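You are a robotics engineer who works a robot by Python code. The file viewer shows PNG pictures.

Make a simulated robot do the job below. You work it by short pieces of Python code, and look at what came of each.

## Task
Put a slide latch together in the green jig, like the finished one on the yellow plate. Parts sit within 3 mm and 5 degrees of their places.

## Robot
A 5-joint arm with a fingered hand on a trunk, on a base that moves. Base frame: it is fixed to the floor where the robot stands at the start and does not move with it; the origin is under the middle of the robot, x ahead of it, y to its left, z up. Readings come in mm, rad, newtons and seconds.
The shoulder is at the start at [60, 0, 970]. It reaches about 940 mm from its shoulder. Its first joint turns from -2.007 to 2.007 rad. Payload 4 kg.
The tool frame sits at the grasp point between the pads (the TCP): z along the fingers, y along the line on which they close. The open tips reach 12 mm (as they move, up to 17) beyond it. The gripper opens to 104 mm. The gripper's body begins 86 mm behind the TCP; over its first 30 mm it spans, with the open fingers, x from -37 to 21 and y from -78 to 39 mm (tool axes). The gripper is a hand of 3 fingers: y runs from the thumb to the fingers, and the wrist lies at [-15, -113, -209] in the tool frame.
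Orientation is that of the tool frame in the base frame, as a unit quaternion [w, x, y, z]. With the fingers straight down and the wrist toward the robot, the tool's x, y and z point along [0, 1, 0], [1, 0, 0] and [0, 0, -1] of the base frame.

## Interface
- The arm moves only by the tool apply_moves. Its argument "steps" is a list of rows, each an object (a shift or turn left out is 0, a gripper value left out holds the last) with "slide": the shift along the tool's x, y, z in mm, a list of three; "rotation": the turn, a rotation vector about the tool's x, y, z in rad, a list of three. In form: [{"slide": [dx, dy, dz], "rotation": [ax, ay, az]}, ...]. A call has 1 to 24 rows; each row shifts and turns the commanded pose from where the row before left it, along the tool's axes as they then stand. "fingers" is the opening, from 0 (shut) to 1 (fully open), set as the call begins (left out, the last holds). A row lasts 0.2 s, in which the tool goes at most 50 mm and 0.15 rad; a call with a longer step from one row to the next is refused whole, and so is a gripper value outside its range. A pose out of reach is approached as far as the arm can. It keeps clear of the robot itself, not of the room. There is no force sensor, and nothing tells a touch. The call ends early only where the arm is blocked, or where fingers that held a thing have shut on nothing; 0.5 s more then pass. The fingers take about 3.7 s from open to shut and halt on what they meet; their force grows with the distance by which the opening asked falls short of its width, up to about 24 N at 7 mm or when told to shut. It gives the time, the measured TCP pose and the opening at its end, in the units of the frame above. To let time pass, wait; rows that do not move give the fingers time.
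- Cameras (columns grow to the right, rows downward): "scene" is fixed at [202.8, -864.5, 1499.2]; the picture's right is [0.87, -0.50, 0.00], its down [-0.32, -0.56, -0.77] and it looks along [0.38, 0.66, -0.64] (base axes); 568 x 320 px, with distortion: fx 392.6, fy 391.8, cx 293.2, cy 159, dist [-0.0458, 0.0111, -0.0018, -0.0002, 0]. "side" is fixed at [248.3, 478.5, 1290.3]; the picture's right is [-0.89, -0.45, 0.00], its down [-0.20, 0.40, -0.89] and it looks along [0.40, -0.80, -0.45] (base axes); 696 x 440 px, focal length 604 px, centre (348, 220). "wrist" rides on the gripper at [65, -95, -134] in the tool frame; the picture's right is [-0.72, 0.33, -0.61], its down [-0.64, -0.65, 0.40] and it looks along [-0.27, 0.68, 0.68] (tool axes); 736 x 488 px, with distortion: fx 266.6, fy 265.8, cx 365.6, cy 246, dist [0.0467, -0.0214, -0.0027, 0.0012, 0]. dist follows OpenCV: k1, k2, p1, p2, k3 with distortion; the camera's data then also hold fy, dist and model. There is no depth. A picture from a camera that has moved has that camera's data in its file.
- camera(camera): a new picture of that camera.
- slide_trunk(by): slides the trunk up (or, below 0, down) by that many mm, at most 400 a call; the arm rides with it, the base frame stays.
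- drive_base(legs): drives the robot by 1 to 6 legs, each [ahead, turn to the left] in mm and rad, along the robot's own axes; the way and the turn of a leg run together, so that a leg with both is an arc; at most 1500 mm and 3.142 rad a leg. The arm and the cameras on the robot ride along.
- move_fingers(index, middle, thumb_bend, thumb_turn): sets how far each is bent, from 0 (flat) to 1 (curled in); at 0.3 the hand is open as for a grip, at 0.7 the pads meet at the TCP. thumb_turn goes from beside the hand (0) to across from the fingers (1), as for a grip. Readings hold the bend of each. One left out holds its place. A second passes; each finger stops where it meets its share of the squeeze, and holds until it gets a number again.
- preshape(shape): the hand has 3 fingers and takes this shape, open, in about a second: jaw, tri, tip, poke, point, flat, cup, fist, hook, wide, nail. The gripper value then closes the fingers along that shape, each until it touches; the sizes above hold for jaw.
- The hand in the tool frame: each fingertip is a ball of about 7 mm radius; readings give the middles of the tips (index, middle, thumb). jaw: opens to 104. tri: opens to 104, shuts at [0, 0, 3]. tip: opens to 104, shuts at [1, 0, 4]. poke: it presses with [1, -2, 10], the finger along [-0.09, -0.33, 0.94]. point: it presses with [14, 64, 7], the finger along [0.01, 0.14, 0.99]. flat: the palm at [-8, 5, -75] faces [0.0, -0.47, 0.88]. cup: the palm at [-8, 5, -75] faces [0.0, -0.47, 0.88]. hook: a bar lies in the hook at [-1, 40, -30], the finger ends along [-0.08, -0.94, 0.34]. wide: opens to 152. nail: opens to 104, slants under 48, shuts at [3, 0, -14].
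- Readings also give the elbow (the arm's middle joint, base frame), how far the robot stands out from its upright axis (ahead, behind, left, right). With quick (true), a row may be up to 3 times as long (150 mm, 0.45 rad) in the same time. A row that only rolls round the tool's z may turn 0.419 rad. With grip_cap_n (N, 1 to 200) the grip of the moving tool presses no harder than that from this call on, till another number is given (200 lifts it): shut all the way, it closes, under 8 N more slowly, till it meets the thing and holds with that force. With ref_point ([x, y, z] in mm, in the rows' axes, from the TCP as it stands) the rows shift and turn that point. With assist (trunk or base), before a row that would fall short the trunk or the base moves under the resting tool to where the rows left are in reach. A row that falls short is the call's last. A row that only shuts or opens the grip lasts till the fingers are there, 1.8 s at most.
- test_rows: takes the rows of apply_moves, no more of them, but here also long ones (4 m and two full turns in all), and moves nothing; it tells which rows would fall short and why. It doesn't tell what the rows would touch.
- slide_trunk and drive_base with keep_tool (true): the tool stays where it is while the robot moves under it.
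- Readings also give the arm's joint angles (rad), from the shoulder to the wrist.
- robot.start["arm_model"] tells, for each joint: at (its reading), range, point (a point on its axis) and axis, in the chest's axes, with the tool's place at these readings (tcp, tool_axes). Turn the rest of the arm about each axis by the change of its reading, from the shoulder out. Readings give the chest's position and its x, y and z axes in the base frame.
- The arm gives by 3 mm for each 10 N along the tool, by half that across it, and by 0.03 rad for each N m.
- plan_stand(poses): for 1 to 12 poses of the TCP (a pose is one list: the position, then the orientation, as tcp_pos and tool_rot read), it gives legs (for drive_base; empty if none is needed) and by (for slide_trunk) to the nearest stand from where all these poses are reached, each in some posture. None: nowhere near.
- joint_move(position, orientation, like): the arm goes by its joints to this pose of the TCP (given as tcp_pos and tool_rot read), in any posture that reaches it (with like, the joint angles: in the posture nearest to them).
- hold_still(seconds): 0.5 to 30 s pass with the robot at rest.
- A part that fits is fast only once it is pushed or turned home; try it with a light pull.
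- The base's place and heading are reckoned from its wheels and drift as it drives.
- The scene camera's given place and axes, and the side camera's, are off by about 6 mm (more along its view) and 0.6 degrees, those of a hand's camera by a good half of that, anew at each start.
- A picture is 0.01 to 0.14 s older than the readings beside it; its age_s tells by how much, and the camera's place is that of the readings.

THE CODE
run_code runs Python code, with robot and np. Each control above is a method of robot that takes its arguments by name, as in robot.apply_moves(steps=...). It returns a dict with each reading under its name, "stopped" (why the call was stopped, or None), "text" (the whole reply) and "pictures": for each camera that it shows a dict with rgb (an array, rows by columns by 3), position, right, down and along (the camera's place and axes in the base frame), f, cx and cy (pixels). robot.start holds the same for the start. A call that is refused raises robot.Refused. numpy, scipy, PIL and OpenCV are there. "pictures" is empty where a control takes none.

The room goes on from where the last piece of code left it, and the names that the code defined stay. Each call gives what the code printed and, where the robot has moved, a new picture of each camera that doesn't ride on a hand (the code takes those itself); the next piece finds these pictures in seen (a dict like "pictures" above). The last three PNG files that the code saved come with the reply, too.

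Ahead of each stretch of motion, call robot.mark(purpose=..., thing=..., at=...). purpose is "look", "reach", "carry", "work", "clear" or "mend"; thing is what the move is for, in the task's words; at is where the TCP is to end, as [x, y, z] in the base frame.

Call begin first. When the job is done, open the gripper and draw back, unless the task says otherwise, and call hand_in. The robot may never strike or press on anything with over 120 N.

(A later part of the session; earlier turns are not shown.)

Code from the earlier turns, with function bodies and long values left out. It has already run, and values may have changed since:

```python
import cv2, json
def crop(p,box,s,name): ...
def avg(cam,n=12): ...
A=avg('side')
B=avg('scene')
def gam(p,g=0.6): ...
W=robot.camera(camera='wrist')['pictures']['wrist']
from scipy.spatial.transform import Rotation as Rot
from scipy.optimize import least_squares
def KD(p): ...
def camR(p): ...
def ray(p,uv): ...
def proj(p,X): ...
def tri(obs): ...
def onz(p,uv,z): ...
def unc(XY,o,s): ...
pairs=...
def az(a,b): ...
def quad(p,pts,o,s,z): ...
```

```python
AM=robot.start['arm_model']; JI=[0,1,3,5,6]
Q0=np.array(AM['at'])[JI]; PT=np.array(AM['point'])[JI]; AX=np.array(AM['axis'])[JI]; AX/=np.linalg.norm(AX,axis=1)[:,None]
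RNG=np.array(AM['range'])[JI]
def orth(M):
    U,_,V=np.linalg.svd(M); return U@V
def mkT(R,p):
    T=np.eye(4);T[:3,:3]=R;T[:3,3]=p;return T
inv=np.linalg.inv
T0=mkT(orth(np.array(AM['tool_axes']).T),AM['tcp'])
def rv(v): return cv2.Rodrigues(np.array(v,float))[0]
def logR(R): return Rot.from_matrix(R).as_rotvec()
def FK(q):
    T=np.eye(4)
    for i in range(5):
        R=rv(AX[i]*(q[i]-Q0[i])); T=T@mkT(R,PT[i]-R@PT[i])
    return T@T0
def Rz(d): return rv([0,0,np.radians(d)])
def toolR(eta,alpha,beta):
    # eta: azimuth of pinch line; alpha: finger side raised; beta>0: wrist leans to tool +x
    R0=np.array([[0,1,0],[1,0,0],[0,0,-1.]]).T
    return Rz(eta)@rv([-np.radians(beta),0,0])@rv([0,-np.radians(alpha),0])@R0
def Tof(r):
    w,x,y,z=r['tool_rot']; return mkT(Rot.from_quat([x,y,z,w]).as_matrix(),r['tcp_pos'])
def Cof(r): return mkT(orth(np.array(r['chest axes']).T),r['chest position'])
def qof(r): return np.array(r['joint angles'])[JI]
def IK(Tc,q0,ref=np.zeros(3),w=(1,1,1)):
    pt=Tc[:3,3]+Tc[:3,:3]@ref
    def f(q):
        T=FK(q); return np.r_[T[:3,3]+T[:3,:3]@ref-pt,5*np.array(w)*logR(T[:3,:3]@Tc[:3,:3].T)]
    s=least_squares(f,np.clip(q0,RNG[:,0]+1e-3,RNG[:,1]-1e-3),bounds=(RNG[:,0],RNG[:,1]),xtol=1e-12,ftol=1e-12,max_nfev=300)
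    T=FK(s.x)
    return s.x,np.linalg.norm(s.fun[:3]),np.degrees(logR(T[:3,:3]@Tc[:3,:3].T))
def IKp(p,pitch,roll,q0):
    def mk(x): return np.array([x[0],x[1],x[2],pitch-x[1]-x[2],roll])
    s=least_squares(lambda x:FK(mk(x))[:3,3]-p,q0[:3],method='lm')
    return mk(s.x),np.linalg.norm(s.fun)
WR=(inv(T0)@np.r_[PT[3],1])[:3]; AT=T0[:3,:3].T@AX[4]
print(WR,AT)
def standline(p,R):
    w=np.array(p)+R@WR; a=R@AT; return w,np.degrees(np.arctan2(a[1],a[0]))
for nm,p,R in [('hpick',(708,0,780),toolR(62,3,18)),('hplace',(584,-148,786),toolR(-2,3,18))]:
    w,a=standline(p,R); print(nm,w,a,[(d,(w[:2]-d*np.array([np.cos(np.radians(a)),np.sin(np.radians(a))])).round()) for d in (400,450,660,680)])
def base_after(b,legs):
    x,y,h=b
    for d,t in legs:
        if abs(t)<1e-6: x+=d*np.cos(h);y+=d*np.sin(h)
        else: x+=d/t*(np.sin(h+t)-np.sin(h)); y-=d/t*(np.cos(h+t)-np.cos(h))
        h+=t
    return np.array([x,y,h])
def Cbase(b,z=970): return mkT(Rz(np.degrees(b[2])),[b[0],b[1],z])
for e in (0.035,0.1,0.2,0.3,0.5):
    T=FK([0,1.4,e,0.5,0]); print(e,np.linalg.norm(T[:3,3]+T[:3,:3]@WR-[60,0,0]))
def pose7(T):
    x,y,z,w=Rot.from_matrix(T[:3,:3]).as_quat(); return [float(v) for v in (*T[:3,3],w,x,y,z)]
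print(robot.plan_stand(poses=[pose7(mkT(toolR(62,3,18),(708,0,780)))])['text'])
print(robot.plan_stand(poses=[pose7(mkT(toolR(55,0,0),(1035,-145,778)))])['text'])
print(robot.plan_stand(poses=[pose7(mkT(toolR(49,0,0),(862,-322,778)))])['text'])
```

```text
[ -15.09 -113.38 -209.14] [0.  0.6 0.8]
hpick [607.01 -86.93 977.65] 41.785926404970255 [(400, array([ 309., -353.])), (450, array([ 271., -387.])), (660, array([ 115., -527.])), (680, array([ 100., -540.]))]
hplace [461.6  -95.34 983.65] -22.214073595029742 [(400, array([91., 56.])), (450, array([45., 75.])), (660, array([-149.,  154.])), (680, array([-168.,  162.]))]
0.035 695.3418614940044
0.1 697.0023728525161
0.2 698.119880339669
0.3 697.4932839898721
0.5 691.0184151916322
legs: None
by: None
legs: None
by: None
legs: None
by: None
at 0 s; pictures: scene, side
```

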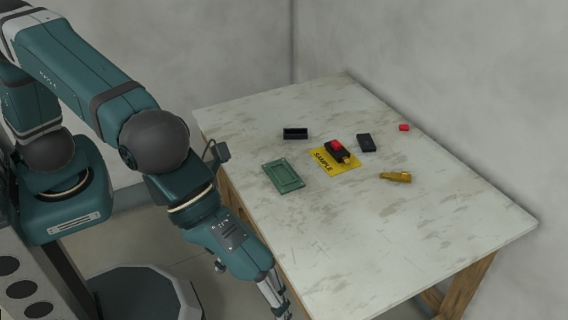

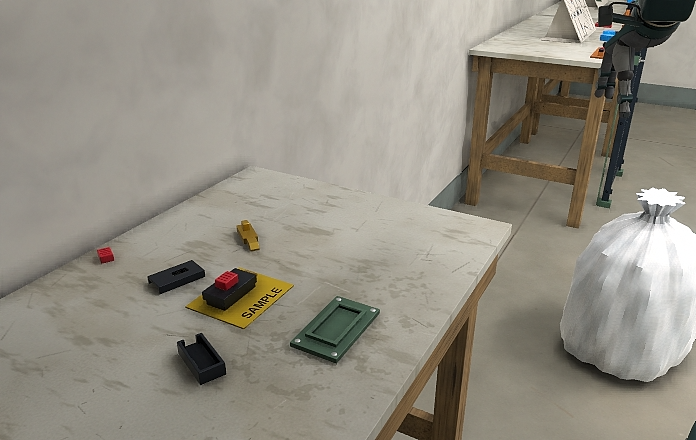

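```python
def toolR(eta,alpha,beta):
    # alpha>0: finger side lowered; beta>0: wrist leans to tool +x
    R0=np.array([[0,1,0],[1,0,0],[0,0,-1.]]).T
    return Rz(eta)@rv([-np.radians(beta),0,0])@rv([0,np.radians(alpha),0])@R0
Rh=toolR(62,2,18)
w,a=standline((708,0,781),Rh); u=np.array([np.cos(np.radians(a)),np.sin(np.radians(a))]); sh=w[:2]-668*u
print(w,a,sh)
h=np.arctan2(-sh[1],-sh[0]); d=np.linalg.norm(sh)+60
legs=[[0.0,float(h)],[-float(d),0.0]]
b=base_after((0,0,0),legs); print(legs,b)
print(IK(inv(Cbase(b))@mkT(Rh,(708,0,781)),Q0))
Tend=Cbase(b)@FK(Q0); print(Tend[:3,3])
robot.mark(purpose='reach',thing='latch housing',at=[float(v) for v in Tend[:3,3]])
r=robot.drive_base(legs=legs); print(r['text'])
LAST=r; QC=Q0.copy()
PIC={}
def wpic(name,n=6):
    p=avg('wrist',n); p['T']=Tof(LAST); p['C']=Cof(LAST); p['tips']=np.array(LAST['fingertips']); p['q']=qof(LAST); PIC[name]=p; return p
W['T']=Tof(robot.start);W['tips']=np.array(robot.start['fingertips']);PIC['w0']=W
p=wpic('w1'); crop(gam(p,.8),(0,0,736,488),2,'a.png')
```

```text
[612.79 -69.44 988.21] 38.190528303672636 [  87.77 -482.45]
[[0.0, 1.7507600135073766], [-550.3678043925984, 0.0]] [  98.51 -541.48    1.75]
(array([ 1.08,  1.13,  0.8 ,  0.53, -0.52]), np.float64(7.29477284568396e-07), array([-0.,  0., -0.]))
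[ 614.03 -148.15 1019.7 ]
t: 7.6
tcp_pos: [616.3, -139.7, 1020.5]
tool_rot: [0.002, 0.479, 0.878, 0.0]
finger_gap: 103.6
shape: jaw
bend: [0.3, 0.3, 0.3, 0.97]
fingertips: [[6.3, 57.2, 2.1], [-11.3, 58.8, 4.4], [-0.7, -59.4, 2.2]]
joint angles: [1.208, 0.365, 0.0, 1.436, 0.0, 0.695, -0.007]
elbow: [228.4, -403.4, 1274.1]
trunk travel left (down, up): [-483.0, 507.0]
robot x, y, heading: [108.4, -548.1, 1.775]
stands out: [334.0, 286.0, 326.0, 655.0]
chest position: [110.4, -546.9, 970.6]
chest axes: [[-0.2029, 0.9792, 0.0002], [-0.9792, -0.2029, 0.0001], [0.0001, -0.0002, 1.0]]
at 8 s; pictures: scene, side, a.png
```

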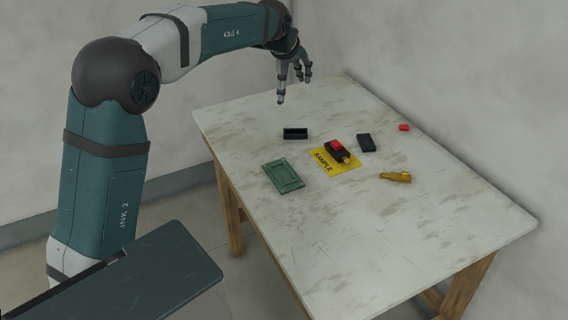

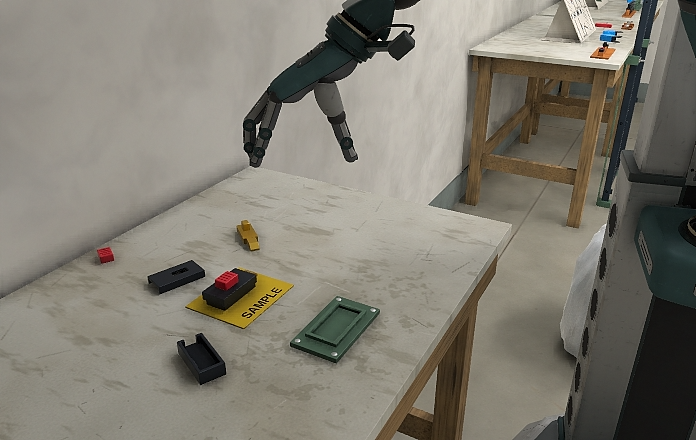

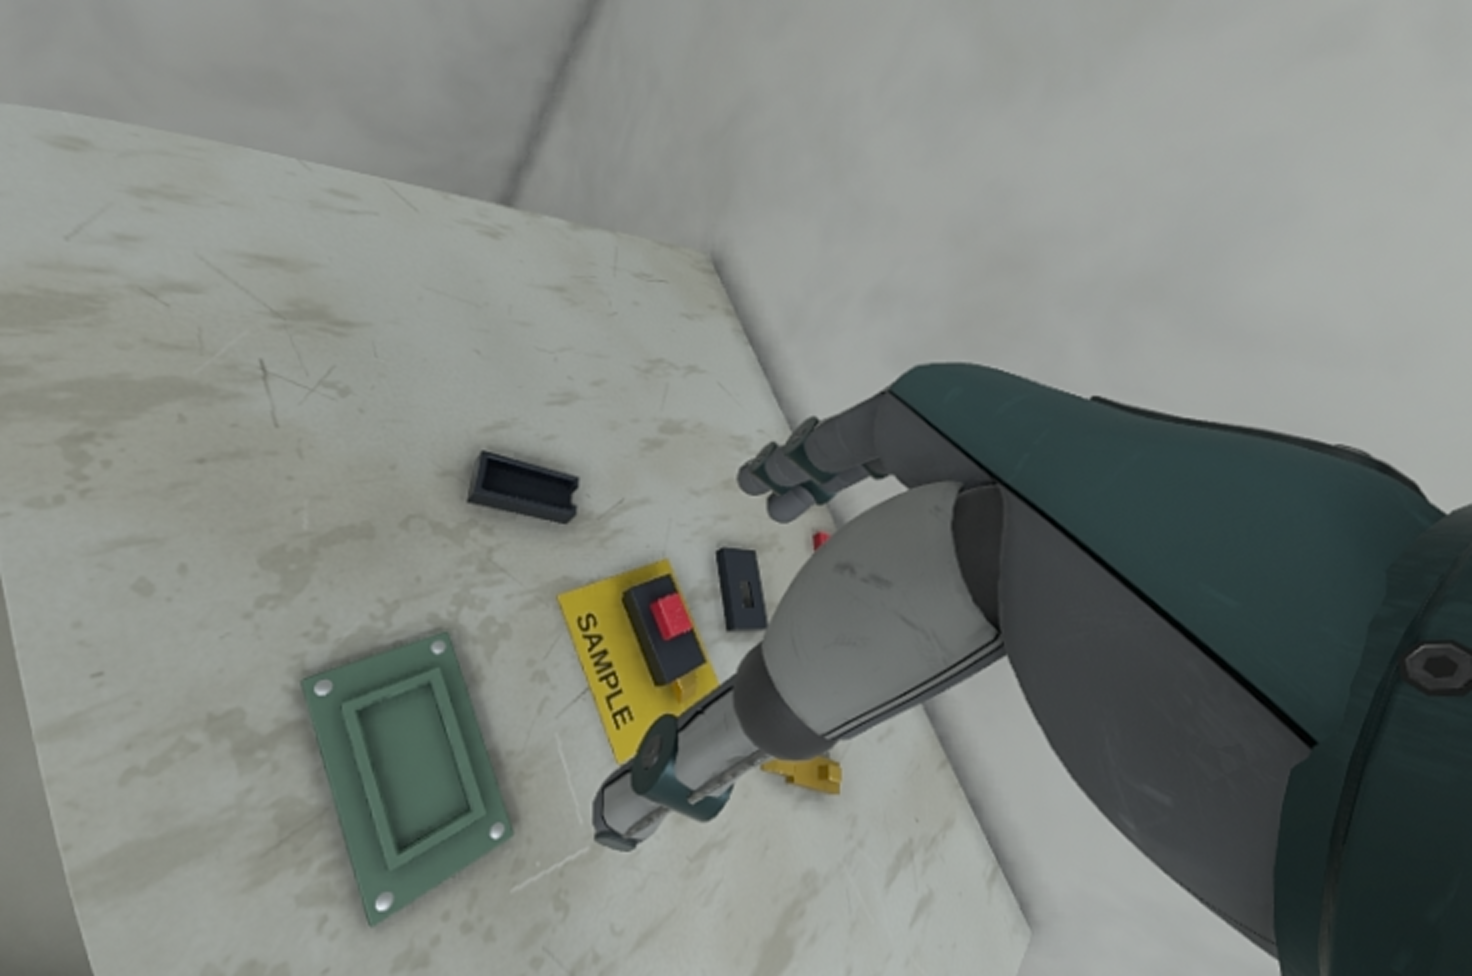

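```python
p=PIC['w1']
for k,q,a in [('s1',(438,647),(870,563)),('s2',(323,688),(1017,616)),('s3',(384,902),(1172,440)),('s4',(497,831),(1036,397)),('y1',(558,595),(655,515)),('hous',(484,452),(476,688))]:
    print(k,onz(p,unc(q,(0,0),2),{'y':761,'s':767,'h':779}[k[0]]),tri([(p,unc(q,(0,0),2)),(A,unc(a,(80,200),4))]))
def Tcam(p): return mkT(camR(p),p['position'])
for k in ('w0','w1'): print(np.array2string(inv(PIC[k]['T'])@Tcam(PIC[k]),precision=4))
print(robot.camera(camera='wrist')['pictures']['wrist']['position'],p['position'])
crop(gam(p),(140,305,270,470),7,'a.png')
crop(gam(p,.5),(225,215,300,270),14,'b.png')
crop(gam(p,.5),(270,260,430,405),8,'c.png')
```

```text
s1 [604.09 -95.1  767.  ] (array([610.17, -92.86, 765.17]), [5.7, 5.7])
s2 [545.4  -93.39 767.  ] (array([551.09, -91.01, 765.89]), [5.9, 5.9])
s3 [ 541.22 -208.63  767.  ] (array([ 546.75, -206.19,  767.44]), [6.1, 6.1])
s4 [ 599.84 -210.67  767.  ] (array([ 605.73, -208.93,  766.04]), [5.9, 5.9])
y1 [692.73 -90.41 761.  ] (array([699.59, -88.49, 757.7 ]), [4.9, 4.9])
hous [673.71  27.84 779.  ] (array([680.28,  31.25, 776.68]), [5.2, 5.2])
[[  -0.7191   -0.64     -0.2708   64.505 ]
 [   0.325    -0.6541    0.683   -94.8953]
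 [  -0.6142    0.4031    0.6784 -134.8924]
 [   0.        0.        0.        1.    ]]
[[  -0.7186   -0.6415   -0.2686   66.1995]
 [   0.3287   -0.6537    0.6817  -94.0731]
 [  -0.6129    0.4016    0.6805 -133.2137]
 [   0.        0.        0.        1.    ]]
[ 500.9 -134.7 1153.3] [ 500.9 -134.7 1153.3]
at 8 s; pictures: a.png, b.png, c.png
```

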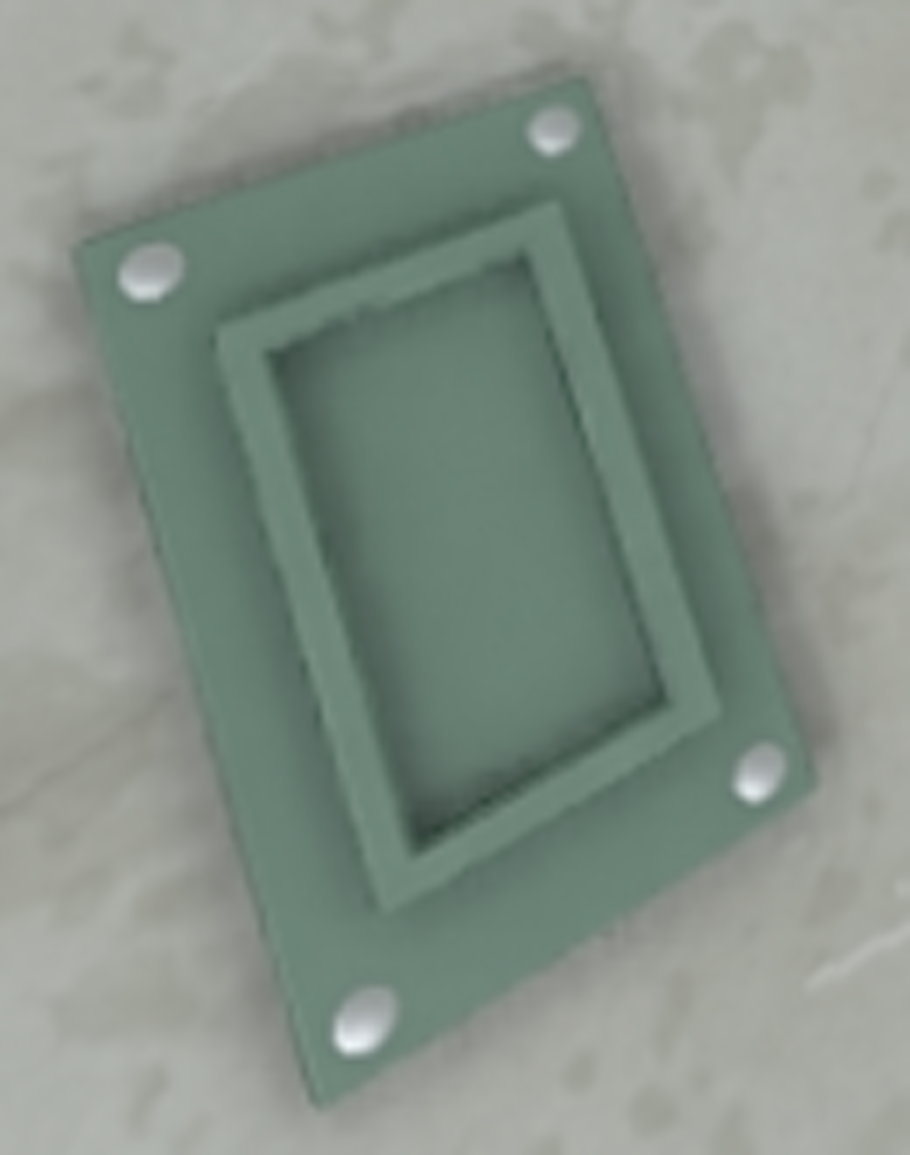

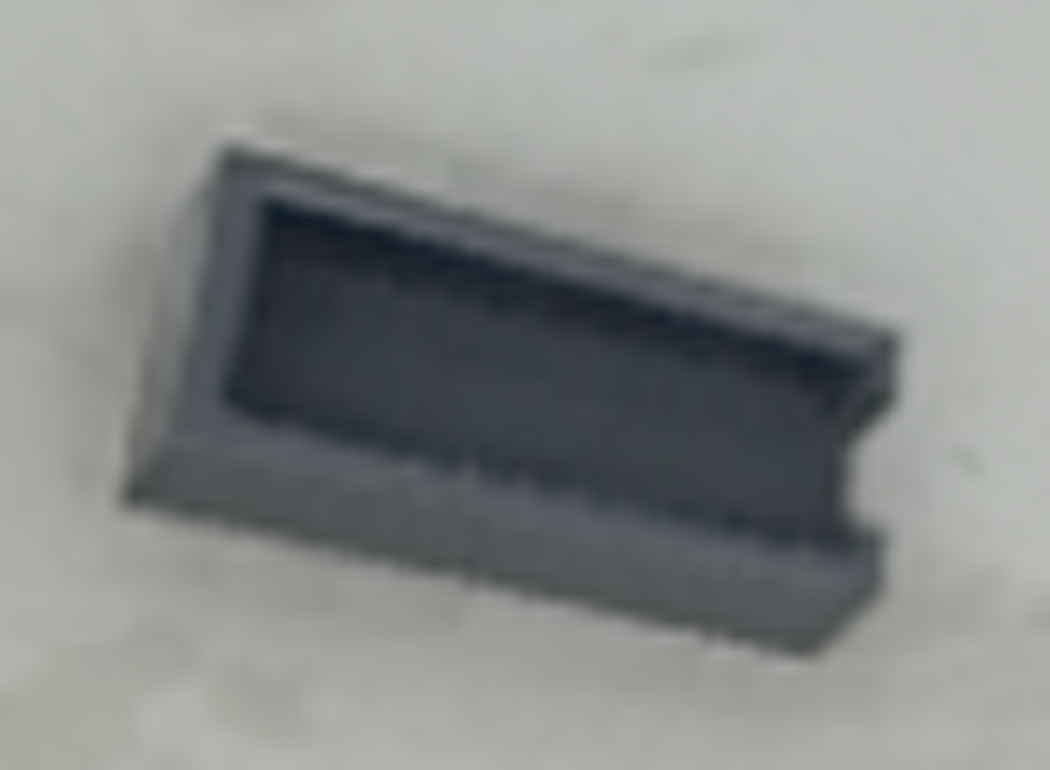

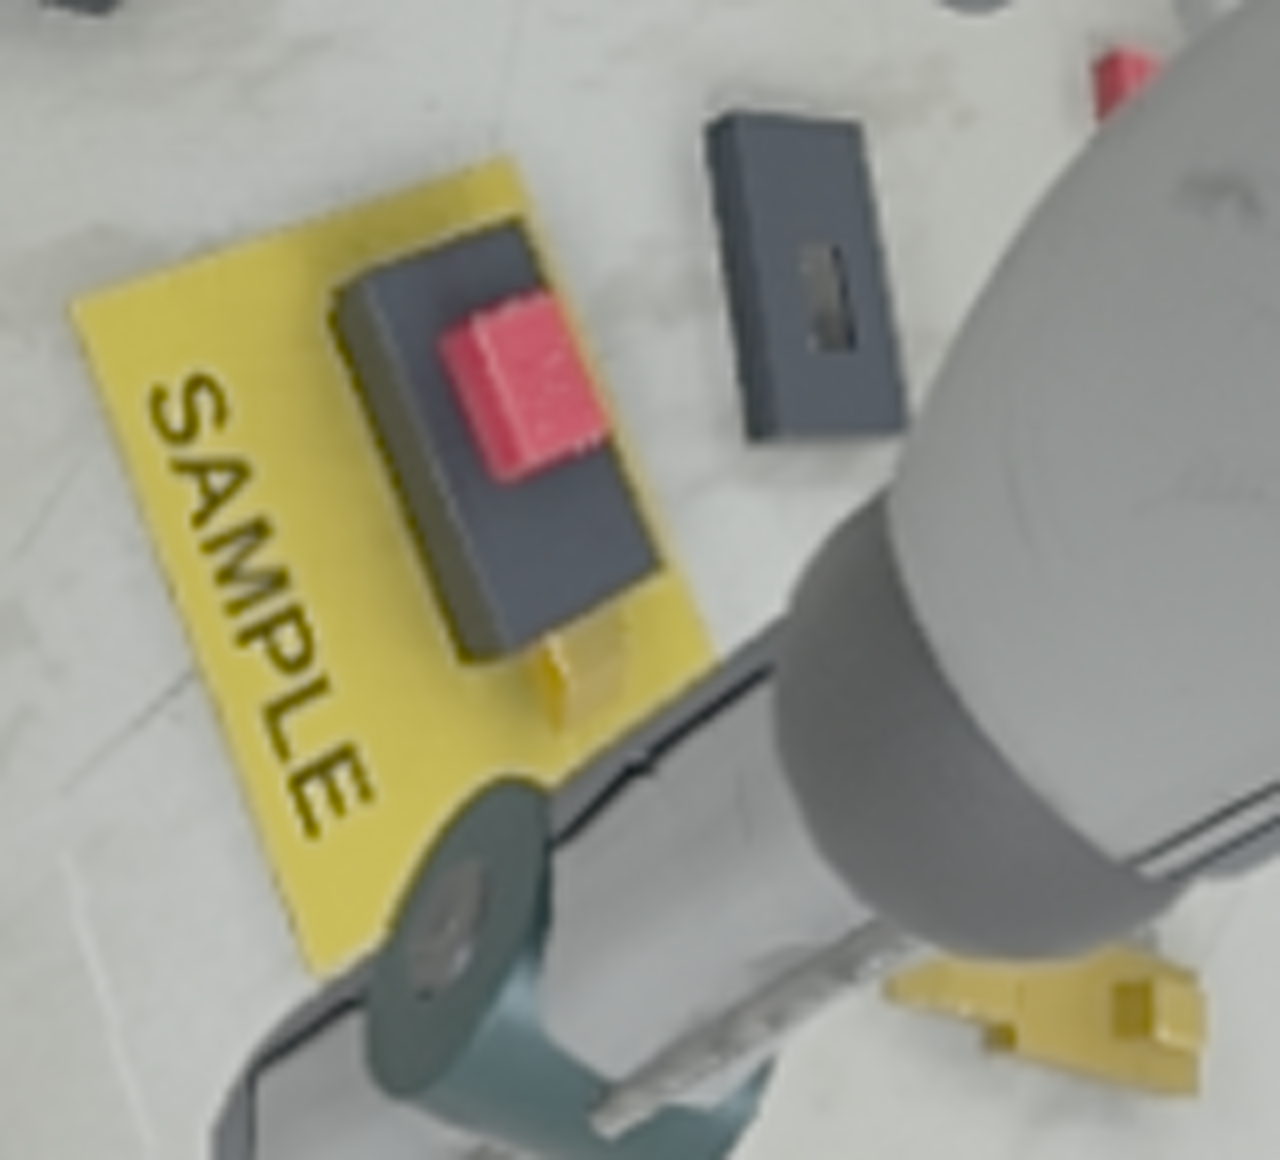

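```python
def s5(q): return np.r_[FK(q)[:3,3],q[1]+q[2]+q[3],q[4]]
def rows_for(qs,q0):
    rows=[];Tp=FK(q0)
    for q in qs:
        T=FK(q);D=inv(Tp)@T;rows.append({'slide':[float(v) for v in D[:3,3]],'rotation':[float(v) for v in logR(D[:3,:3])]});Tp=T
    return rows
def path(ctrl,step=40,rstep=0.12,q0=None,nmin=1,ease=True):
    # Bezier through control points (pos in chest frame, pitch, roll), eased in and out
    from math import comb
    q0=QC if q0 is None else q0
    P=np.array([s5(q0)]+list(ctrl));n=len(P)-1
    u=np.linspace(0,1,600);Cv=sum(comb(n,i)*np.outer(u**i*(1-u)**(n-i),P[i]) for i in range(n+1))
    d=np.diff(Cv,axis=0);yaw=np.abs(np.diff(np.unwrap(np.arctan2(Cv[:,1],Cv[:,0]-60))))
    c=np.r_[0,np.cumsum(np.maximum(np.linalg.norm(d[:,:3],axis=1)/step,np.hypot(np.abs(d[:,4])+yaw,d[:,3])/rstep)+1e-12)]
    N=max(nmin,int(np.ceil(c[-1])))
    wts=np.ones(N)
    if ease and c[-1]>2:
        N=max(nmin,int(np.ceil(c[-1]+1.6)));wts=np.ones(N);wts[[0,-1]]=.4;wts[[1,-2]]=.8
    t=np.cumsum(wts)/wts.sum()*c[-1];qs=[];q=q0
    for ti in t:
        s=np.array([np.interp(ti,c,Cv[:,k]) for k in range(5)]);q,e=IKp(s[:3],s[3],s[4],q)
        assert e<0.05 and np.all(q>RNG[:,0]) and np.all(q<RNG[:,1]),(e,q)
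        qs.append(q)
    return qs
LOG=[]
def show(r):
    T=Tof(r);Tc=Cof(r)@FK(QC)
    print('stopped',r['stopped'],'t',r['t'],'tcp',r['tcp_pos'],'meas-cmd',T[:3,3]-Tc[:3,3],np.degrees(logR(T[:3,:3]@Tc[:3,:3].T)),'dq mrad',(qof(r)-QC)*1000,'\n gap',r['finger_gap'],r['bend'],r['fingertips'])
def run(qs,**kw):
    global QC,LAST
    for i in range(0,len(qs),24):
        part=qs[i:i+24]
        r=robot.apply_moves(steps=rows_for(part,QC),**kw);LAST=r;QC=np.array(part[-1]);LOG.append((QC.copy(),{k:v for k,v in r.items() if k!='pictures'}))
        if r['stopped']: print(r['text']);break
    show(r);return r
C=Cof(LAST)
qg,e,er=IK(inv(C)@mkT(Rh,(700,-5,835)),QC);print(qg,e,er)
s=s5(qg);qs=path([s+[0,0,70,0,0],s]);print(len(qs))
print(robot.test_rows(steps=rows_for(qs,QC))['text'])
robot.mark(purpose='reach',thing='latch housing',at=[700,-5,835])
r=run(qs,fingers=0.58);print(r['text'],list(r['pictures']))
p=wpic('w2'); crop(gam(p,.6),(0,0,736,488),2,'a.png')
```

```text
[ 1.09  1.    0.9   0.56 -0.5 ] 0.00018493615360601378 [ 0.2  -0.38  0.33]
8
every row is in reach
fingertips at the last pose, as now bent (base frame): [[723.0, 50.0, 828.0], [738.0, 43.0, 832.0], [672.0, -56.0, 834.0]]
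stopped None t 9.6 tcp [700.9, -2.9, 834.6] meas-cmd [ 1.05  1.68 -0.26] [ 0.12 -0.07 -0.11] dq mrad [ 0.31  3.18 -7.85  2.58  0.73] 
 gap 58.6 [0.47, 0.47, 0.48, 1.0] [[6.6, 36.8, 5.0], [-11.4, 37.1, 4.1], [0.0, -38.8, 1.9]]
t: 9.6
tcp_pos: [700.9, -2.9, 834.6]
tool_rot: [0.145, 0.24, 0.958, -0.051]
finger_gap: 58.6
shape: jaw
bend: [0.47, 0.47, 0.48, 1.0]
fingertips: [[6.6, 36.8, 5.0], [-11.4, 37.1, 4.1], [0.0, -38.8, 1.9]]
joint angles: [1.094, 1.007, 0.0, 0.888, 0.0, 0.567, -0.503]
elbow: [338.1, -295.4, 1121.7]
joints allow a turn about the tool's z of: [0.0, 0.0]
trunk travel left (down, up): [-483.0, 507.0]
robot x, y, heading: [108.4, -547.9, 1.775]
stands out: [471.0, 286.0, 326.0, 741.0]
chest position: [110.3, -546.5, 970.6]
chest axes: [[-0.203, 0.9792, -0.0001], [-0.9792, -0.203, 0.0001], [0.0001, 0.0001, 1.0]] []
at 10 s; pictures: scene, side, a.png
```

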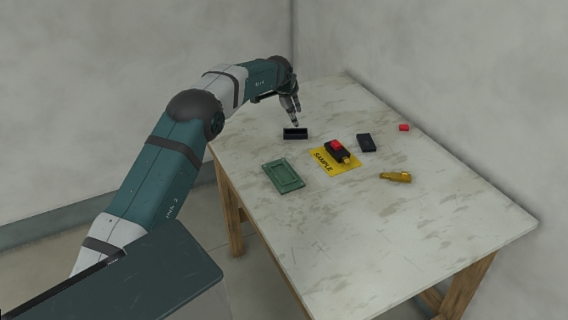

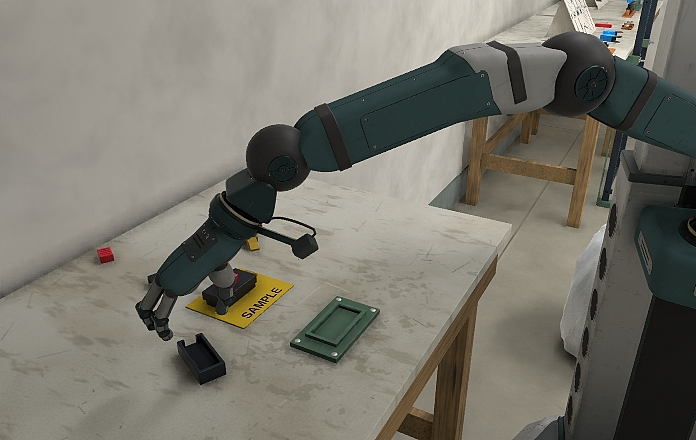

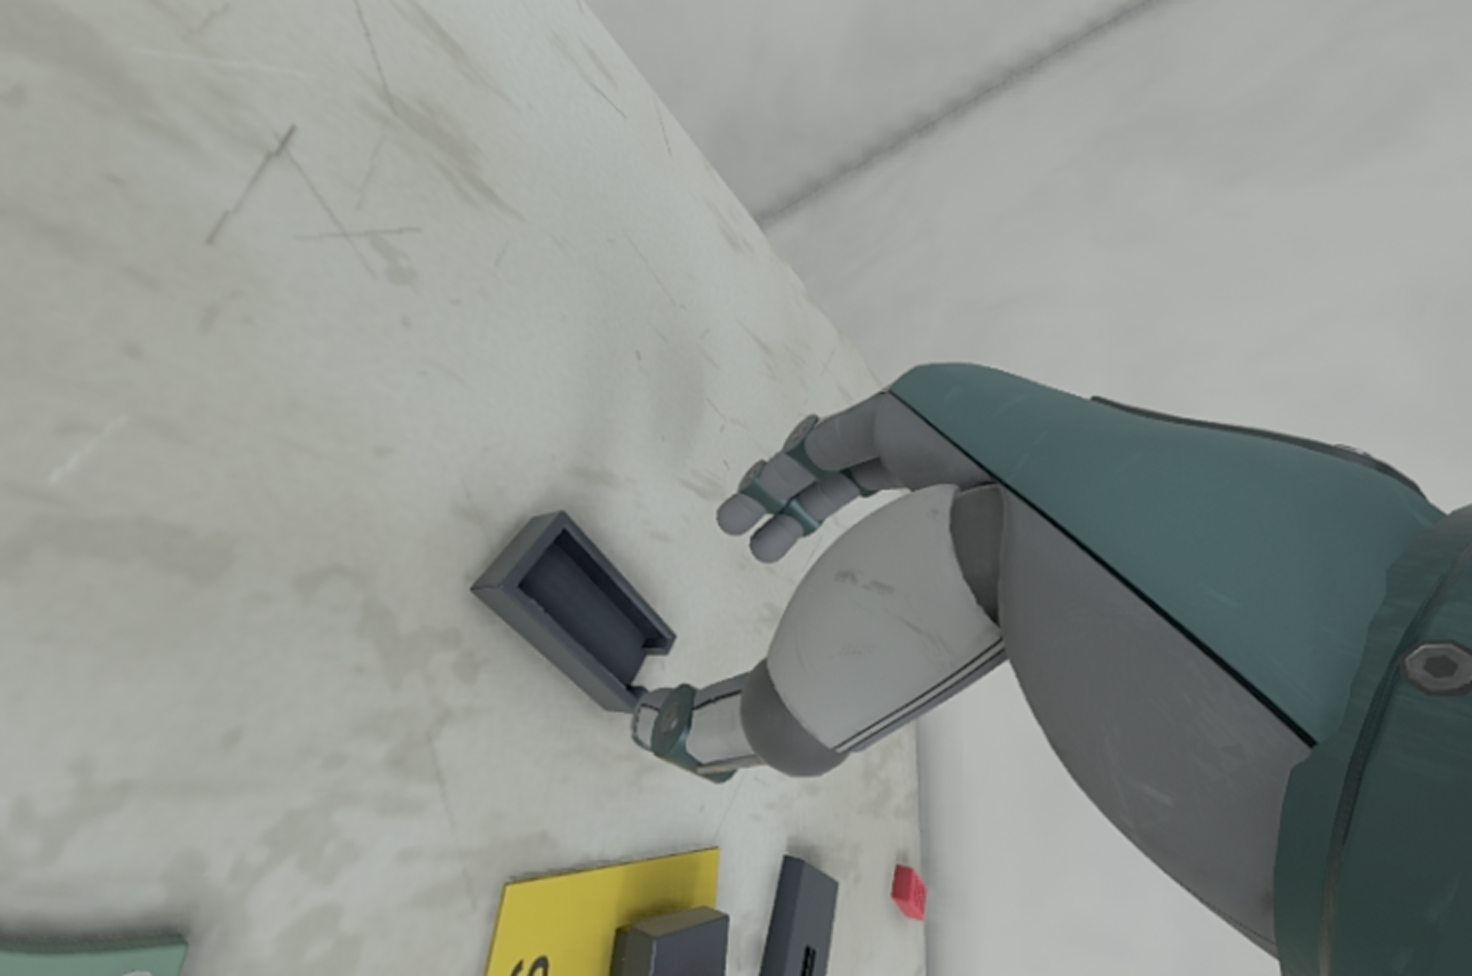

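```python
p=PIC['w2']
crop(gam(p,.5),(228,240,400,365),8,'a.png')
crop(gam(p,.6),(230,415,475,488),6,'b.png')
PIC['side0']=A;PIC['scene0']=B
def fpic(cam,name):
    p=avg(cam,6); p['T']=Tof(LAST); p['tips']=np.array(LAST['fingertips']); PIC[name]=p; return p
s2=fpic('side','side2');fpic('scene','scene2')
crop(gam(s2,.6),(125,280,245,390),9,'c.png')
print(np.array2string(inv(p['T'])@Tcam(p),precision=4))
tips=np.array([[6.3,36.5,4],[-11.3,36.5,4],[0,-37.5,2.5]])
X=tips@p['T'][:3,:3].T+p['T'][:3,3]
print((proj(p,X)-[228,240]+.5)*8,(proj(s2,X)-[125,280]+.5)*9)
```

```text
[[  -0.7199   -0.6402   -0.2681   64.6203]
 [   0.3281   -0.6543    0.6814  -93.6654]
 [  -0.6117    0.4025    0.6811 -134.2692]
 [   0.        0.        0.        1.    ]]
[[1106.05  135.84]
 [1239.05  251.79]
 [ 835.57  908.44]] [[466.1  484.58]
 [416.87 393.59]
 [938.4  256.8 ]]
at 10 s; pictures: a.png, b.png, c.png
```

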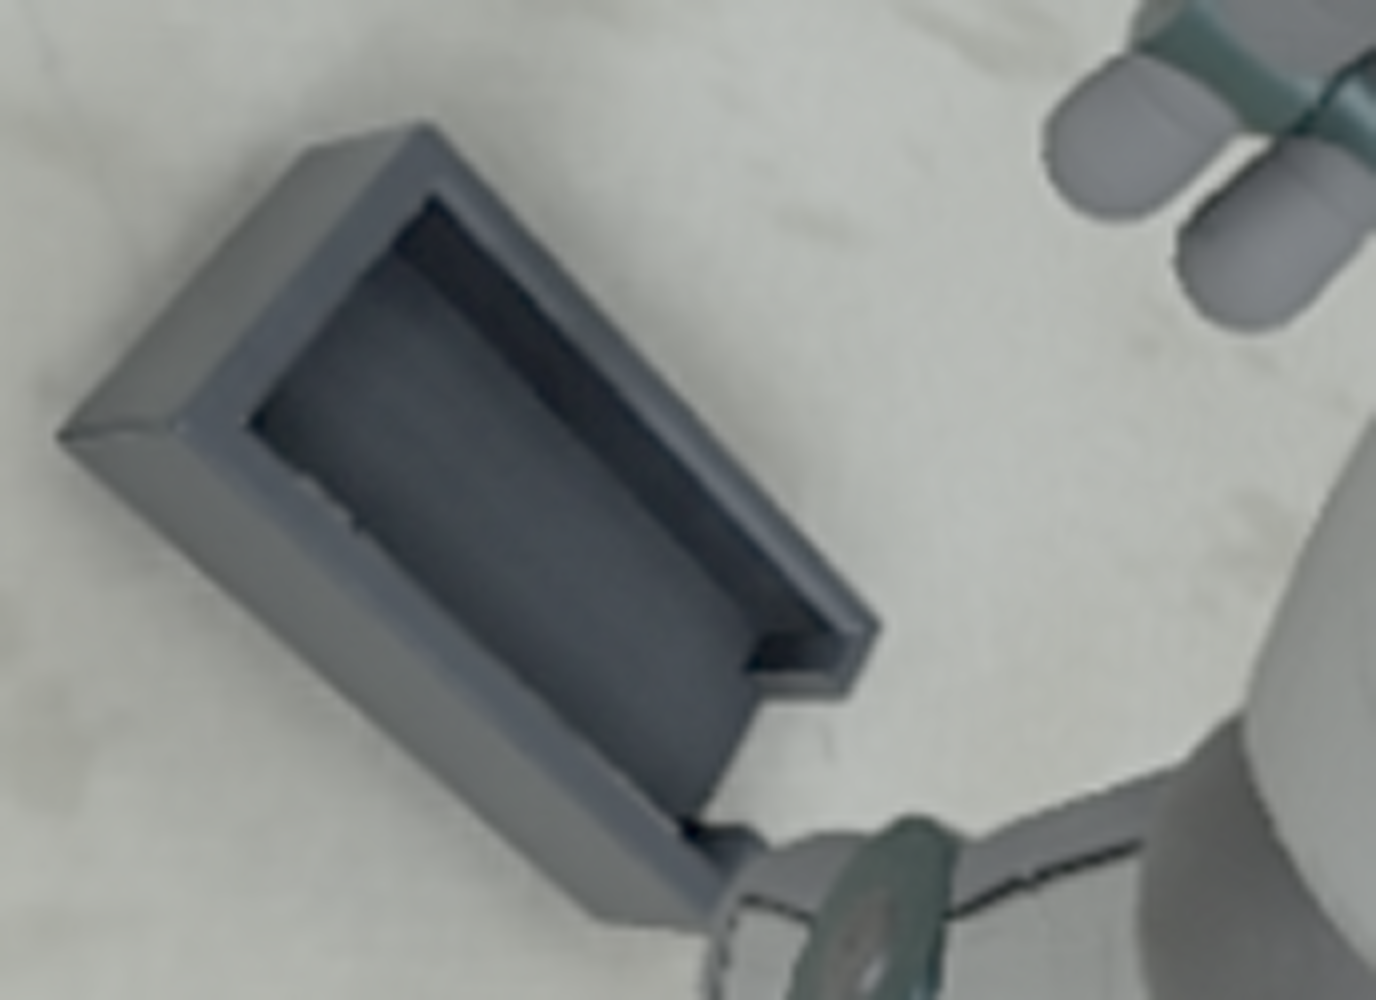

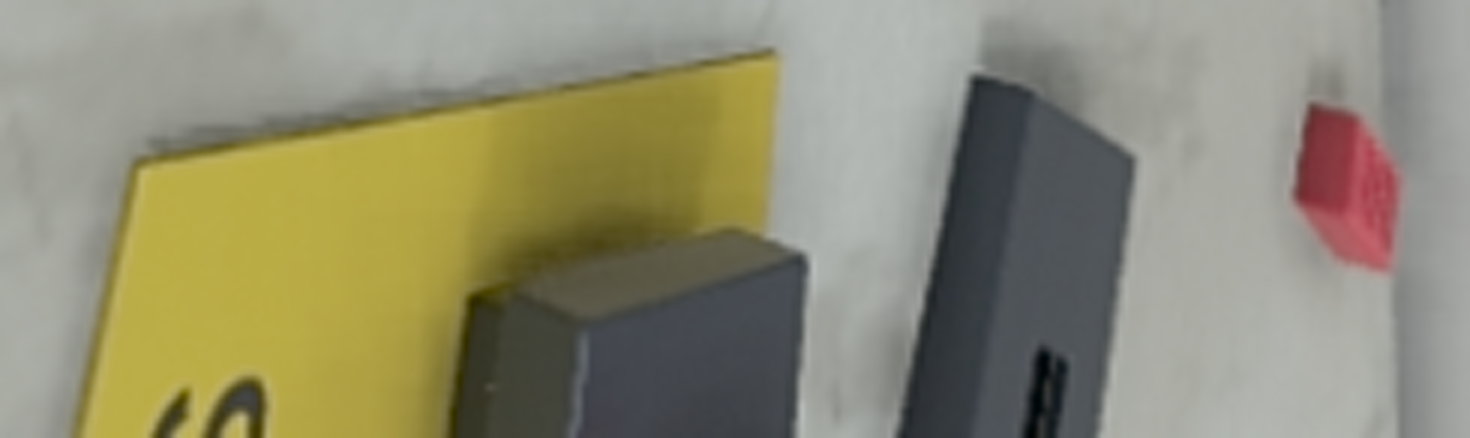

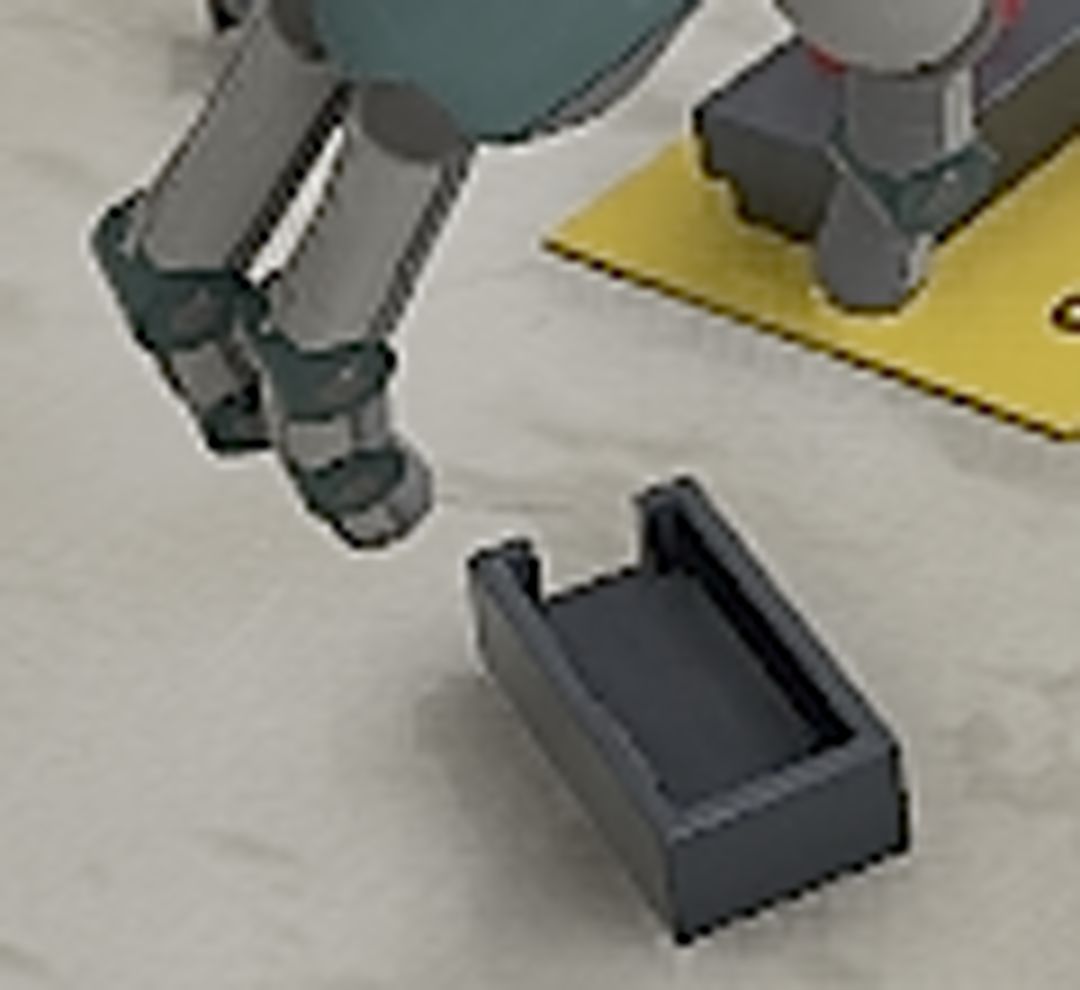

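```python
PAR={};PRI={}
def par(n,v,s):
    v=np.atleast_1d(np.array(v,float));PAR[n]=v.copy();PRI[n]=(v.copy(),np.broadcast_to(np.array(s,float),v.shape).copy())
def T6(v): return mkT(rv(np.radians(v[3:6])),v[:3])
XM=np.mean([inv(PIC[k]['T'])@Tcam(PIC[k]) for k in ('w0','w1','w2')],0);XM[:3,:3]=orth(XM[:3,:3]);XM[:3,3]=[65.1,-94.6,-134.1];XMi=inv(XM)
JC=np.array([575,-150,0.])
def Sof(k,P):
    if k==1: return np.eye(4)
    v=P['S%d'%k];R=Rz(v[2]);return mkT(R,JC-R@JC+[v[0],v[1],0])
def regw(name,k):
    p=PIC[name];p['stand']=k;p['Tc']=Tcam(p)
    T1=p['Tc']@XMi;T2=p['T'];p['Tm']=mkT(orth(T1[:3,:3]+T2[:3,:3]),(T1[:3,3]+T2[:3,3])/2)
    par('N'+name,np.zeros(6),[.5,.5,.5,.12,.12,.12])
    if k!=1 and 'S%d'%k not in PAR: par('S%d'%k,PAR.get('S%d'%(k-1),np.zeros(3)),[15,15,1.5])
def toolT(name,P=None):
    P=PAR if P is None else P
    p=PIC[name];return Sof(p['stand'],P)@p['Tm']@T6(P['N'+name])
def camT(name,P=None):
    P=PAR if P is None else P
    if name[0]=='w': return toolT(name,P)@XM@T6(P['E'])
    return TSIDE@T6(P['side']) if name.startswith('side') else TSCENE@T6(P['scene'])
TSIDE=Tcam(A);TSCENE=Tcam(B)
def prj(name,X,P=None,T=None):
    p=PIC[name];T=camT(name,P) if T is None else T;K,D=KD(p)
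    c=(np.atleast_2d(X)-T[:3,3])@T[:3,:3]
    x=c[:,0]/c[:,2];y=c[:,1]/c[:,2];r2=np.minimum(x*x+y*y,3.3)
    k=1+D[0]*r2+D[1]*r2**2
    return np.c_[K[0,0]*(x*k+2*D[2]*x*y+D[3]*(r2+2*x*x))+K[0,2],K[1,1]*(y*k+D[2]*(r2+2*y*y)+2*D[3]*x*y)+K[1,2]]
def cam(name):
    p=dict(PIC[name]);T=camT(name);p.update(position=T[:3,3],right=T[:3,0],down=T[:3,1],along=T[:3,2]);return p
def ap(T,X): return np.atleast_2d(X)@T[:3,:3].T+T[:3,3]
OBS={}
def solve(free=None,keys=None,verbose=True):
    free=list(PAR) if free is None else free; keys=list(OBS) if keys is None else keys
    sz=np.cumsum([0]+[len(PAR[n]) for n in free])
    def un(x):
        P=dict(PAR)
        for i,n in enumerate(free): P[n]=x[sz[i]:sz[i+1]]
        return P
    def res(P):
        out=[];Ts={}
        for k in keys:
            nm,fn,uv,nr,sg=OBS[k]
            if nm not in Ts: Ts[nm]=camT(nm,P)
            d=prj(nm,fn(P),P,Ts[nm])-uv
            out.append(d.ravel() if nr is None else (d*nr).sum(1))
        return out
    m=np.concatenate([PRI[n][0] for n in free]);s=np.concatenate([PRI[n][1] for n in free])
    def f(x):
        r=np.concatenate([o/OBS[k][4] for k,o in zip(keys,res(un(x)))])
        r=np.sign(r)*np.sqrt(4*np.log1p(r*r/4)) if ROB else r
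        return np.r_[r,(x-m)/s]
    so=least_squares(f,np.concatenate([PAR[n] for n in free]),method='lm',diff_step=None,max_nfev=25*(len(m)+1),ftol=1e-6)
    sd=np.sqrt(np.diag(np.linalg.pinv(so.jac.T@so.jac)))
    P=un(so.x)
    for i,n in enumerate(free):
        PAR[n]=P[n].copy()
        if verbose is True or (verbose and n in verbose): print(n,PAR[n],'+-',sd[sz[i]:sz[i+1]])
    if verbose: print({k:round(float(np.sqrt(np.mean(o**2))),2) for k,o in zip(keys,res(PAR)) if len(o)})
ROB=False
par('E',np.zeros(6),[2.5,2.5,3.5,.3,.3,.3]);par('side',np.zeros(6),[10,10,12,.7,.7,.7]);par('scene',np.zeros(6),[10,10,12,.7,.7,.7]);par('zt',760,10)
regw('w1',1);regw('w2',1)
def pobs(key,nm,fn,pts,o,s,sg=.5): OBS[key]=(nm,fn,np.array([unc(q,o,s) for q in pts]),None,sg)
def flat(n):
    return lambda P: mkT(Rz(P[n][2]),[P[n][0],P[n][1],P['zt'][0]])
par('hous',[700,-5,-28],[20,20,5]);par('HD',[77,35,19],5)
def boxpts(pose,dn,sg):
    sg=np.array(sg,float)
    return lambda P: ap(pose(P),sg*P[dn][:3]*[.5,.5,1])
pobs('h_w2','w2',boxpts(flat('hous'),'HD',[(-1,1,1),(-1,1,0),(-1,-1,0),(-1,-1,1),(1,1,1),(1,-1,0)]),[(425,118),(305,148),(55,436),(175,425),(884,626),(595,918)],(228,240),8)
pobs('h_w1','w1',boxpts(flat('hous'),'HD',[(-1,1,1),(1,1,1),(-1,-1,0),(1,-1,0),(1,-1,1)]),[(225,140),(905,332),(118,498),(815,662),(882,592)],(225,215),14)
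pobs('h_s','side0',boxpts(flat('hous'),'HD',[(-1,1,1),(-1,-1,1),(1,-1,1),(1,1,1),(-1,1,0),(-1,-1,0)]),[(412,640),(718,508),(438,152),(143,262),(428,782),(733,652)],(165,320),12)
par('jig',[573,-152,-92],[20,20,5]);par('SD',[115,58.7,7],5)
sc=boxpts(flat('jig'),'SD',[(-1,1,1),(-1,-1,1),(1,-1,1),(1,1,1)])
pobs('j_w1','w1',sc,[(554,130),(151,271),(366,1020),(760,773)],(140,305),7,.3)
pobs('j_s','side0',sc,[(193,612),(595,760),(1023,277),(646,159)],(280,285),11,.3)
pobs('j_c','scene0',sc,[(232,347),(103,390),(227,567),(363,515)],(250,110),7)
par('plate',[745,-157,-92],[20,20,5]);par('YD',[130,110,1],[5,5,.5])
pobs('y_w1','w1',boxpts(flat('plate'),'YD',[(-1,-1,1),(-1,1,1)]),[(68,302),(512,153)],(270,260),8)
pobs('y_w2','w2',boxpts(flat('plate'),'YD',[(-1,-1,1),(-1,1,1)]),[(137,162),(779,53)],(230,415),6)
pobs('y_s','side0',boxpts(flat('plate'),'YD',[(-1,1,1),(-1,-1,1),(1,-1,1),(1,1,1)]),[(398,536),(872,709),(1274,360),(830,213)],(135,240),8)
pobs('y_c','scene0',boxpts(flat('plate'),'YD',[(-1,-1,1),(1,-1,1),(1,1,1)]),[(397,428),(668,745),(1060,597)],(275,115),12)
def tipf(nm,t):
    t=np.array(t,float);return lambda P: ap(toolT(nm,P),t)
pobs('t_w2','w2',tipf('w2',[[6.3,36.5,4],[-11.3,36.5,4]]),[(1114,148),(1249,258)],(228,240),8,.8)
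pobs('t_w1','w1',tipf('w1',[[6.3,58.7,3.4],[-11.3,58.7,3.7]]),[(754,478),(783,507)],(0,0),2,.8)
pobs('t_s2','side2',tipf('w2',[[6.3,36.5,4],[0,-37.5,2.5]]),[(378,492),(870,258)],(125,280),9,.7)
solve()
```

```text
E [-0.49 -1.56  3.99 -0.08  0.04 -0.13] +- [0.69 0.76 1.15 0.19 0.17 0.2 ]
side [ 4.52 -3.8   6.73 -0.28  0.29 -0.13] +- [4.06 3.09 3.11 0.19 0.28 0.22]
scene [ 1.81 -1.34 -1.45 -0.19 -0.22  0.02] +- [7.12 7.24 7.14 0.37 0.36 0.37]
zt [761.3] +- [1.]
Nw1 [-0.09 -0.07  0.06  0.02 -0.03  0.02] +- [0.47 0.47 0.48 0.11 0.11 0.11]
Nw2 [ 0.03  0.12 -0.07  0.01  0.   -0.  ] +- [0.47 0.47 0.48 0.12 0.11 0.11]
hous [699.22  -4.39 -28.33] +- [0.86 0.61 0.31]
HD [75.24 34.99 19.01] +- [0.52 0.32 0.39]
jig [ 575.33 -151.1   -92.11] +- [1.07 0.94 0.24]
SD [114.55  58.12   6.9 ] +- [0.53 0.33 0.79]
plate [ 746.   -157.6   -92.13] +- [1.29 1.04 0.28]
YD [130.74 110.7    1.09] +- [1.01 0.83 0.43]
{'h_w2': 0.26, 'h_w1': 0.22, 'h_s': 0.17, 'j_w1': 0.06, 'j_s': 0.1, 'j_c': 0.13, 'y_w1': 0.11, 'y_w2': 0.08, 'y_s': 0.26, 'y_c': 0.19, 't_w2': 0.44, 't_w1': 0.4, 't_s2': 0.49}
at 10 s; pictures: none, as the robot has not moved
```

```python
GX,GY=np.meshgrid(np.arange(450,1050,1.),np.arange(-590,260,1.))
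def rect(nm):
    p=PIC[nm];im=p['rgb'].astype(np.float32);g=im.mean(2)
    T=camT(nm);X=np.c_[GX.ravel(),GY.ravel(),np.full(GX.size,PAR['zt'][0])]
    c=(X-T[:3,3])@T[:3,:3];ok=(c[:,2]>20)&((c[:,0]**2+c[:,1]**2)<3.0*c[:,2]**2)
    uv=prj(nm,X).astype(np.float32);uv[~ok]=-100
    mx,my=uv[:,0].reshape(GX.shape),uv[:,1].reshape(GX.shape)
    G=cv2.remap(g,mx,my,cv2.INTER_CUBIC)
    lvl=np.percentile(G[G>0],70)
    m=((g>0.72*lvl)&((im.max(2)-im.min(2))<0.25*g)).astype(np.uint8);m=cv2.morphologyEx(m,cv2.MORPH_CLOSE,np.ones((3,3)));m=cv2.erode(m,np.ones((7,7)))
    M=cv2.remap(m,mx,my,cv2.INTER_NEAREST)
    Mf=M.astype(np.float32);L=np.log(np.maximum(G,1))*Mf
    H=cv2.GaussianBlur(L,(0,0),1.3)/np.maximum(cv2.GaussianBlur(Mf,(0,0),1.3),1e-3)-cv2.GaussianBlur(L,(0,0),6)/np.maximum(cv2.GaussianBlur(Mf,(0,0),6),1e-3)
    return H*Mf,M
def texmatch(ref,nm,sr=8,h=20,thr=0.72,sg=0.5):
    Ha,Ma=rect(ref);Hb,Mb=rect(nm);pa=[];pb=[]
    for y in range(h+sr,GX.shape[0]-h-sr,28):
        for x in range(h+sr,GX.shape[1]-h-sr,28):
            if Ma[y-h:y+h+1,x-h:x+h+1].min()==0 or Mb[y-h:y+h+1,x-h:x+h+1].min()==0: continue
            t=Ha[y-h:y+h+1,x-h:x+h+1]
            if t.std()<0.006: continue
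            cc=cv2.matchTemplate(Hb[y-h-sr:y+h+sr+1,x-h-sr:x+h+sr+1],t,cv2.TM_CCOEFF_NORMED);j,i=np.unravel_index(cc.argmax(),cc.shape)
            if cc[j,i]<thr or min(i,j)==0 or max(i,j)==2*sr: continue
            gq=np.array([cc[j,i+1]-cc[j,i-1],cc[j+1,i]-cc[j-1,i]])/2;hxy=(cc[j+1,i+1]+cc[j-1,i-1]-cc[j+1,i-1]-cc[j-1,i+1])/4
            Hs=np.array([[cc[j,i+1]+cc[j,i-1]-2*cc[j,i],hxy],[hxy,cc[j+1,i]+cc[j-1,i]-2*cc[j,i]]])
            if np.linalg.eigvalsh(Hs).max()>-0.025: continue
            d=np.array([i-sr,j-sr])-np.linalg.solve(Hs,gq)
            pa.append([GX[y,x],GY[y,x],PAR['zt'][0]]);pb.append([GX[y,x]+d[0],GY[y,x]+d[1],PAR['zt'][0]])
    if len(pa)<4: print(ref,nm,'few',len(pa));return
    pa=np.array(pa);pb=np.array(pb)
    Mx,inl=cv2.estimateAffine2D(pa[:,:2].copy(),pb[:,:2].copy(),ransacReprojThreshold=1.8);inl=inl.ravel()>0;pa=pa[inl];pb=pb[inl]
    T=camT(ref);dirs=(pa-T[:3,3])@T[:3,:3]
    def fn(P):
        T=camT(ref,P);d=dirs@T[:3,:3].T;return T[:3,3]+d*((P['zt'][0]-T[2,3])/d[:,2])[:,None]
    OBS['x_%s_%s'%(ref,nm)]=(nm,fn,prj(nm,pb),None,sg);print(ref,nm,len(pa),'of',len(inl),(pb-pa).mean(0)[:2],(pb-pa).std(0)[:2])
texmatch('w1','w2');texmatch('w1','side0');texmatch('w2','side0');texmatch('w1','scene0')
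ROB=True
solve()
```

```text
w1 w2 36 of 36 [0.1  0.79] [0.33 0.35]
w1 side0 75 of 75 [-0.01  0.74] [0.36 0.41]
w2 side0 13 of 13 [-0.29  0.44] [0.16 0.25]
w1 scene0 74 of 76 [-0.18 -2.66] [0.73 1.08]
E [-0.53 -1.68  4.62 -0.1   0.03 -0.19] +- [0.45 0.57 0.85 0.14 0.1  0.13]
side [ 4.65 -3.76  9.24 -0.27  0.24 -0.19] +- [2.17 0.98 2.14 0.05 0.16 0.08]
scene [ 6.02  3.38  0.79  0.11 -0.45 -0.01] +- [3.41 2.17 3.3  0.1  0.16 0.12]
zt [761.25] +- [0.86]
Nw1 [ 0.11 -0.02 -0.13 -0.02 -0.02  0.01] +- [0.43 0.43 0.45 0.09 0.09 0.08]
Nw2 [-0.04 -0.01  0.15  0.05 -0.01 -0.01] +- [0.43 0.44 0.45 0.09 0.09 0.08]
hous [699.21  -4.54 -28.24] +- [0.76 0.53 0.26]
HD [75.02 34.81 19.31] +- [0.39 0.29 0.32]
jig [ 575.61 -150.85  -92.04] +- [0.81 0.64 0.2 ]
SD [114.27  57.97   7.71] +- [0.43 0.29 0.34]
plate [ 745.91 -157.1   -92.1 ] +- [0.96 0.74 0.24]
YD [130.16 110.37   1.45] +- [0.82 0.65 0.36]
{'h_w2': 0.28, 'h_w1': 0.27, 'h_s': 0.19, 'j_w1': 0.06, 'j_s': 0.1, 'j_c': 0.14, 'y_w1': 0.11, 'y_w2': 0.08, 'y_s': 0.31, 'y_c': 0.29, 't_w2': 0.53, 't_w1': 0.38, 't_s2': 0.5, 'x_w1_w2': 0.1, 'x_w1_side0': 0.07, 'x_w2_side0': 0.09, 'x_w1_scene0': 0.07}
at 10 s; pictures: none, as the robot has not moved
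```

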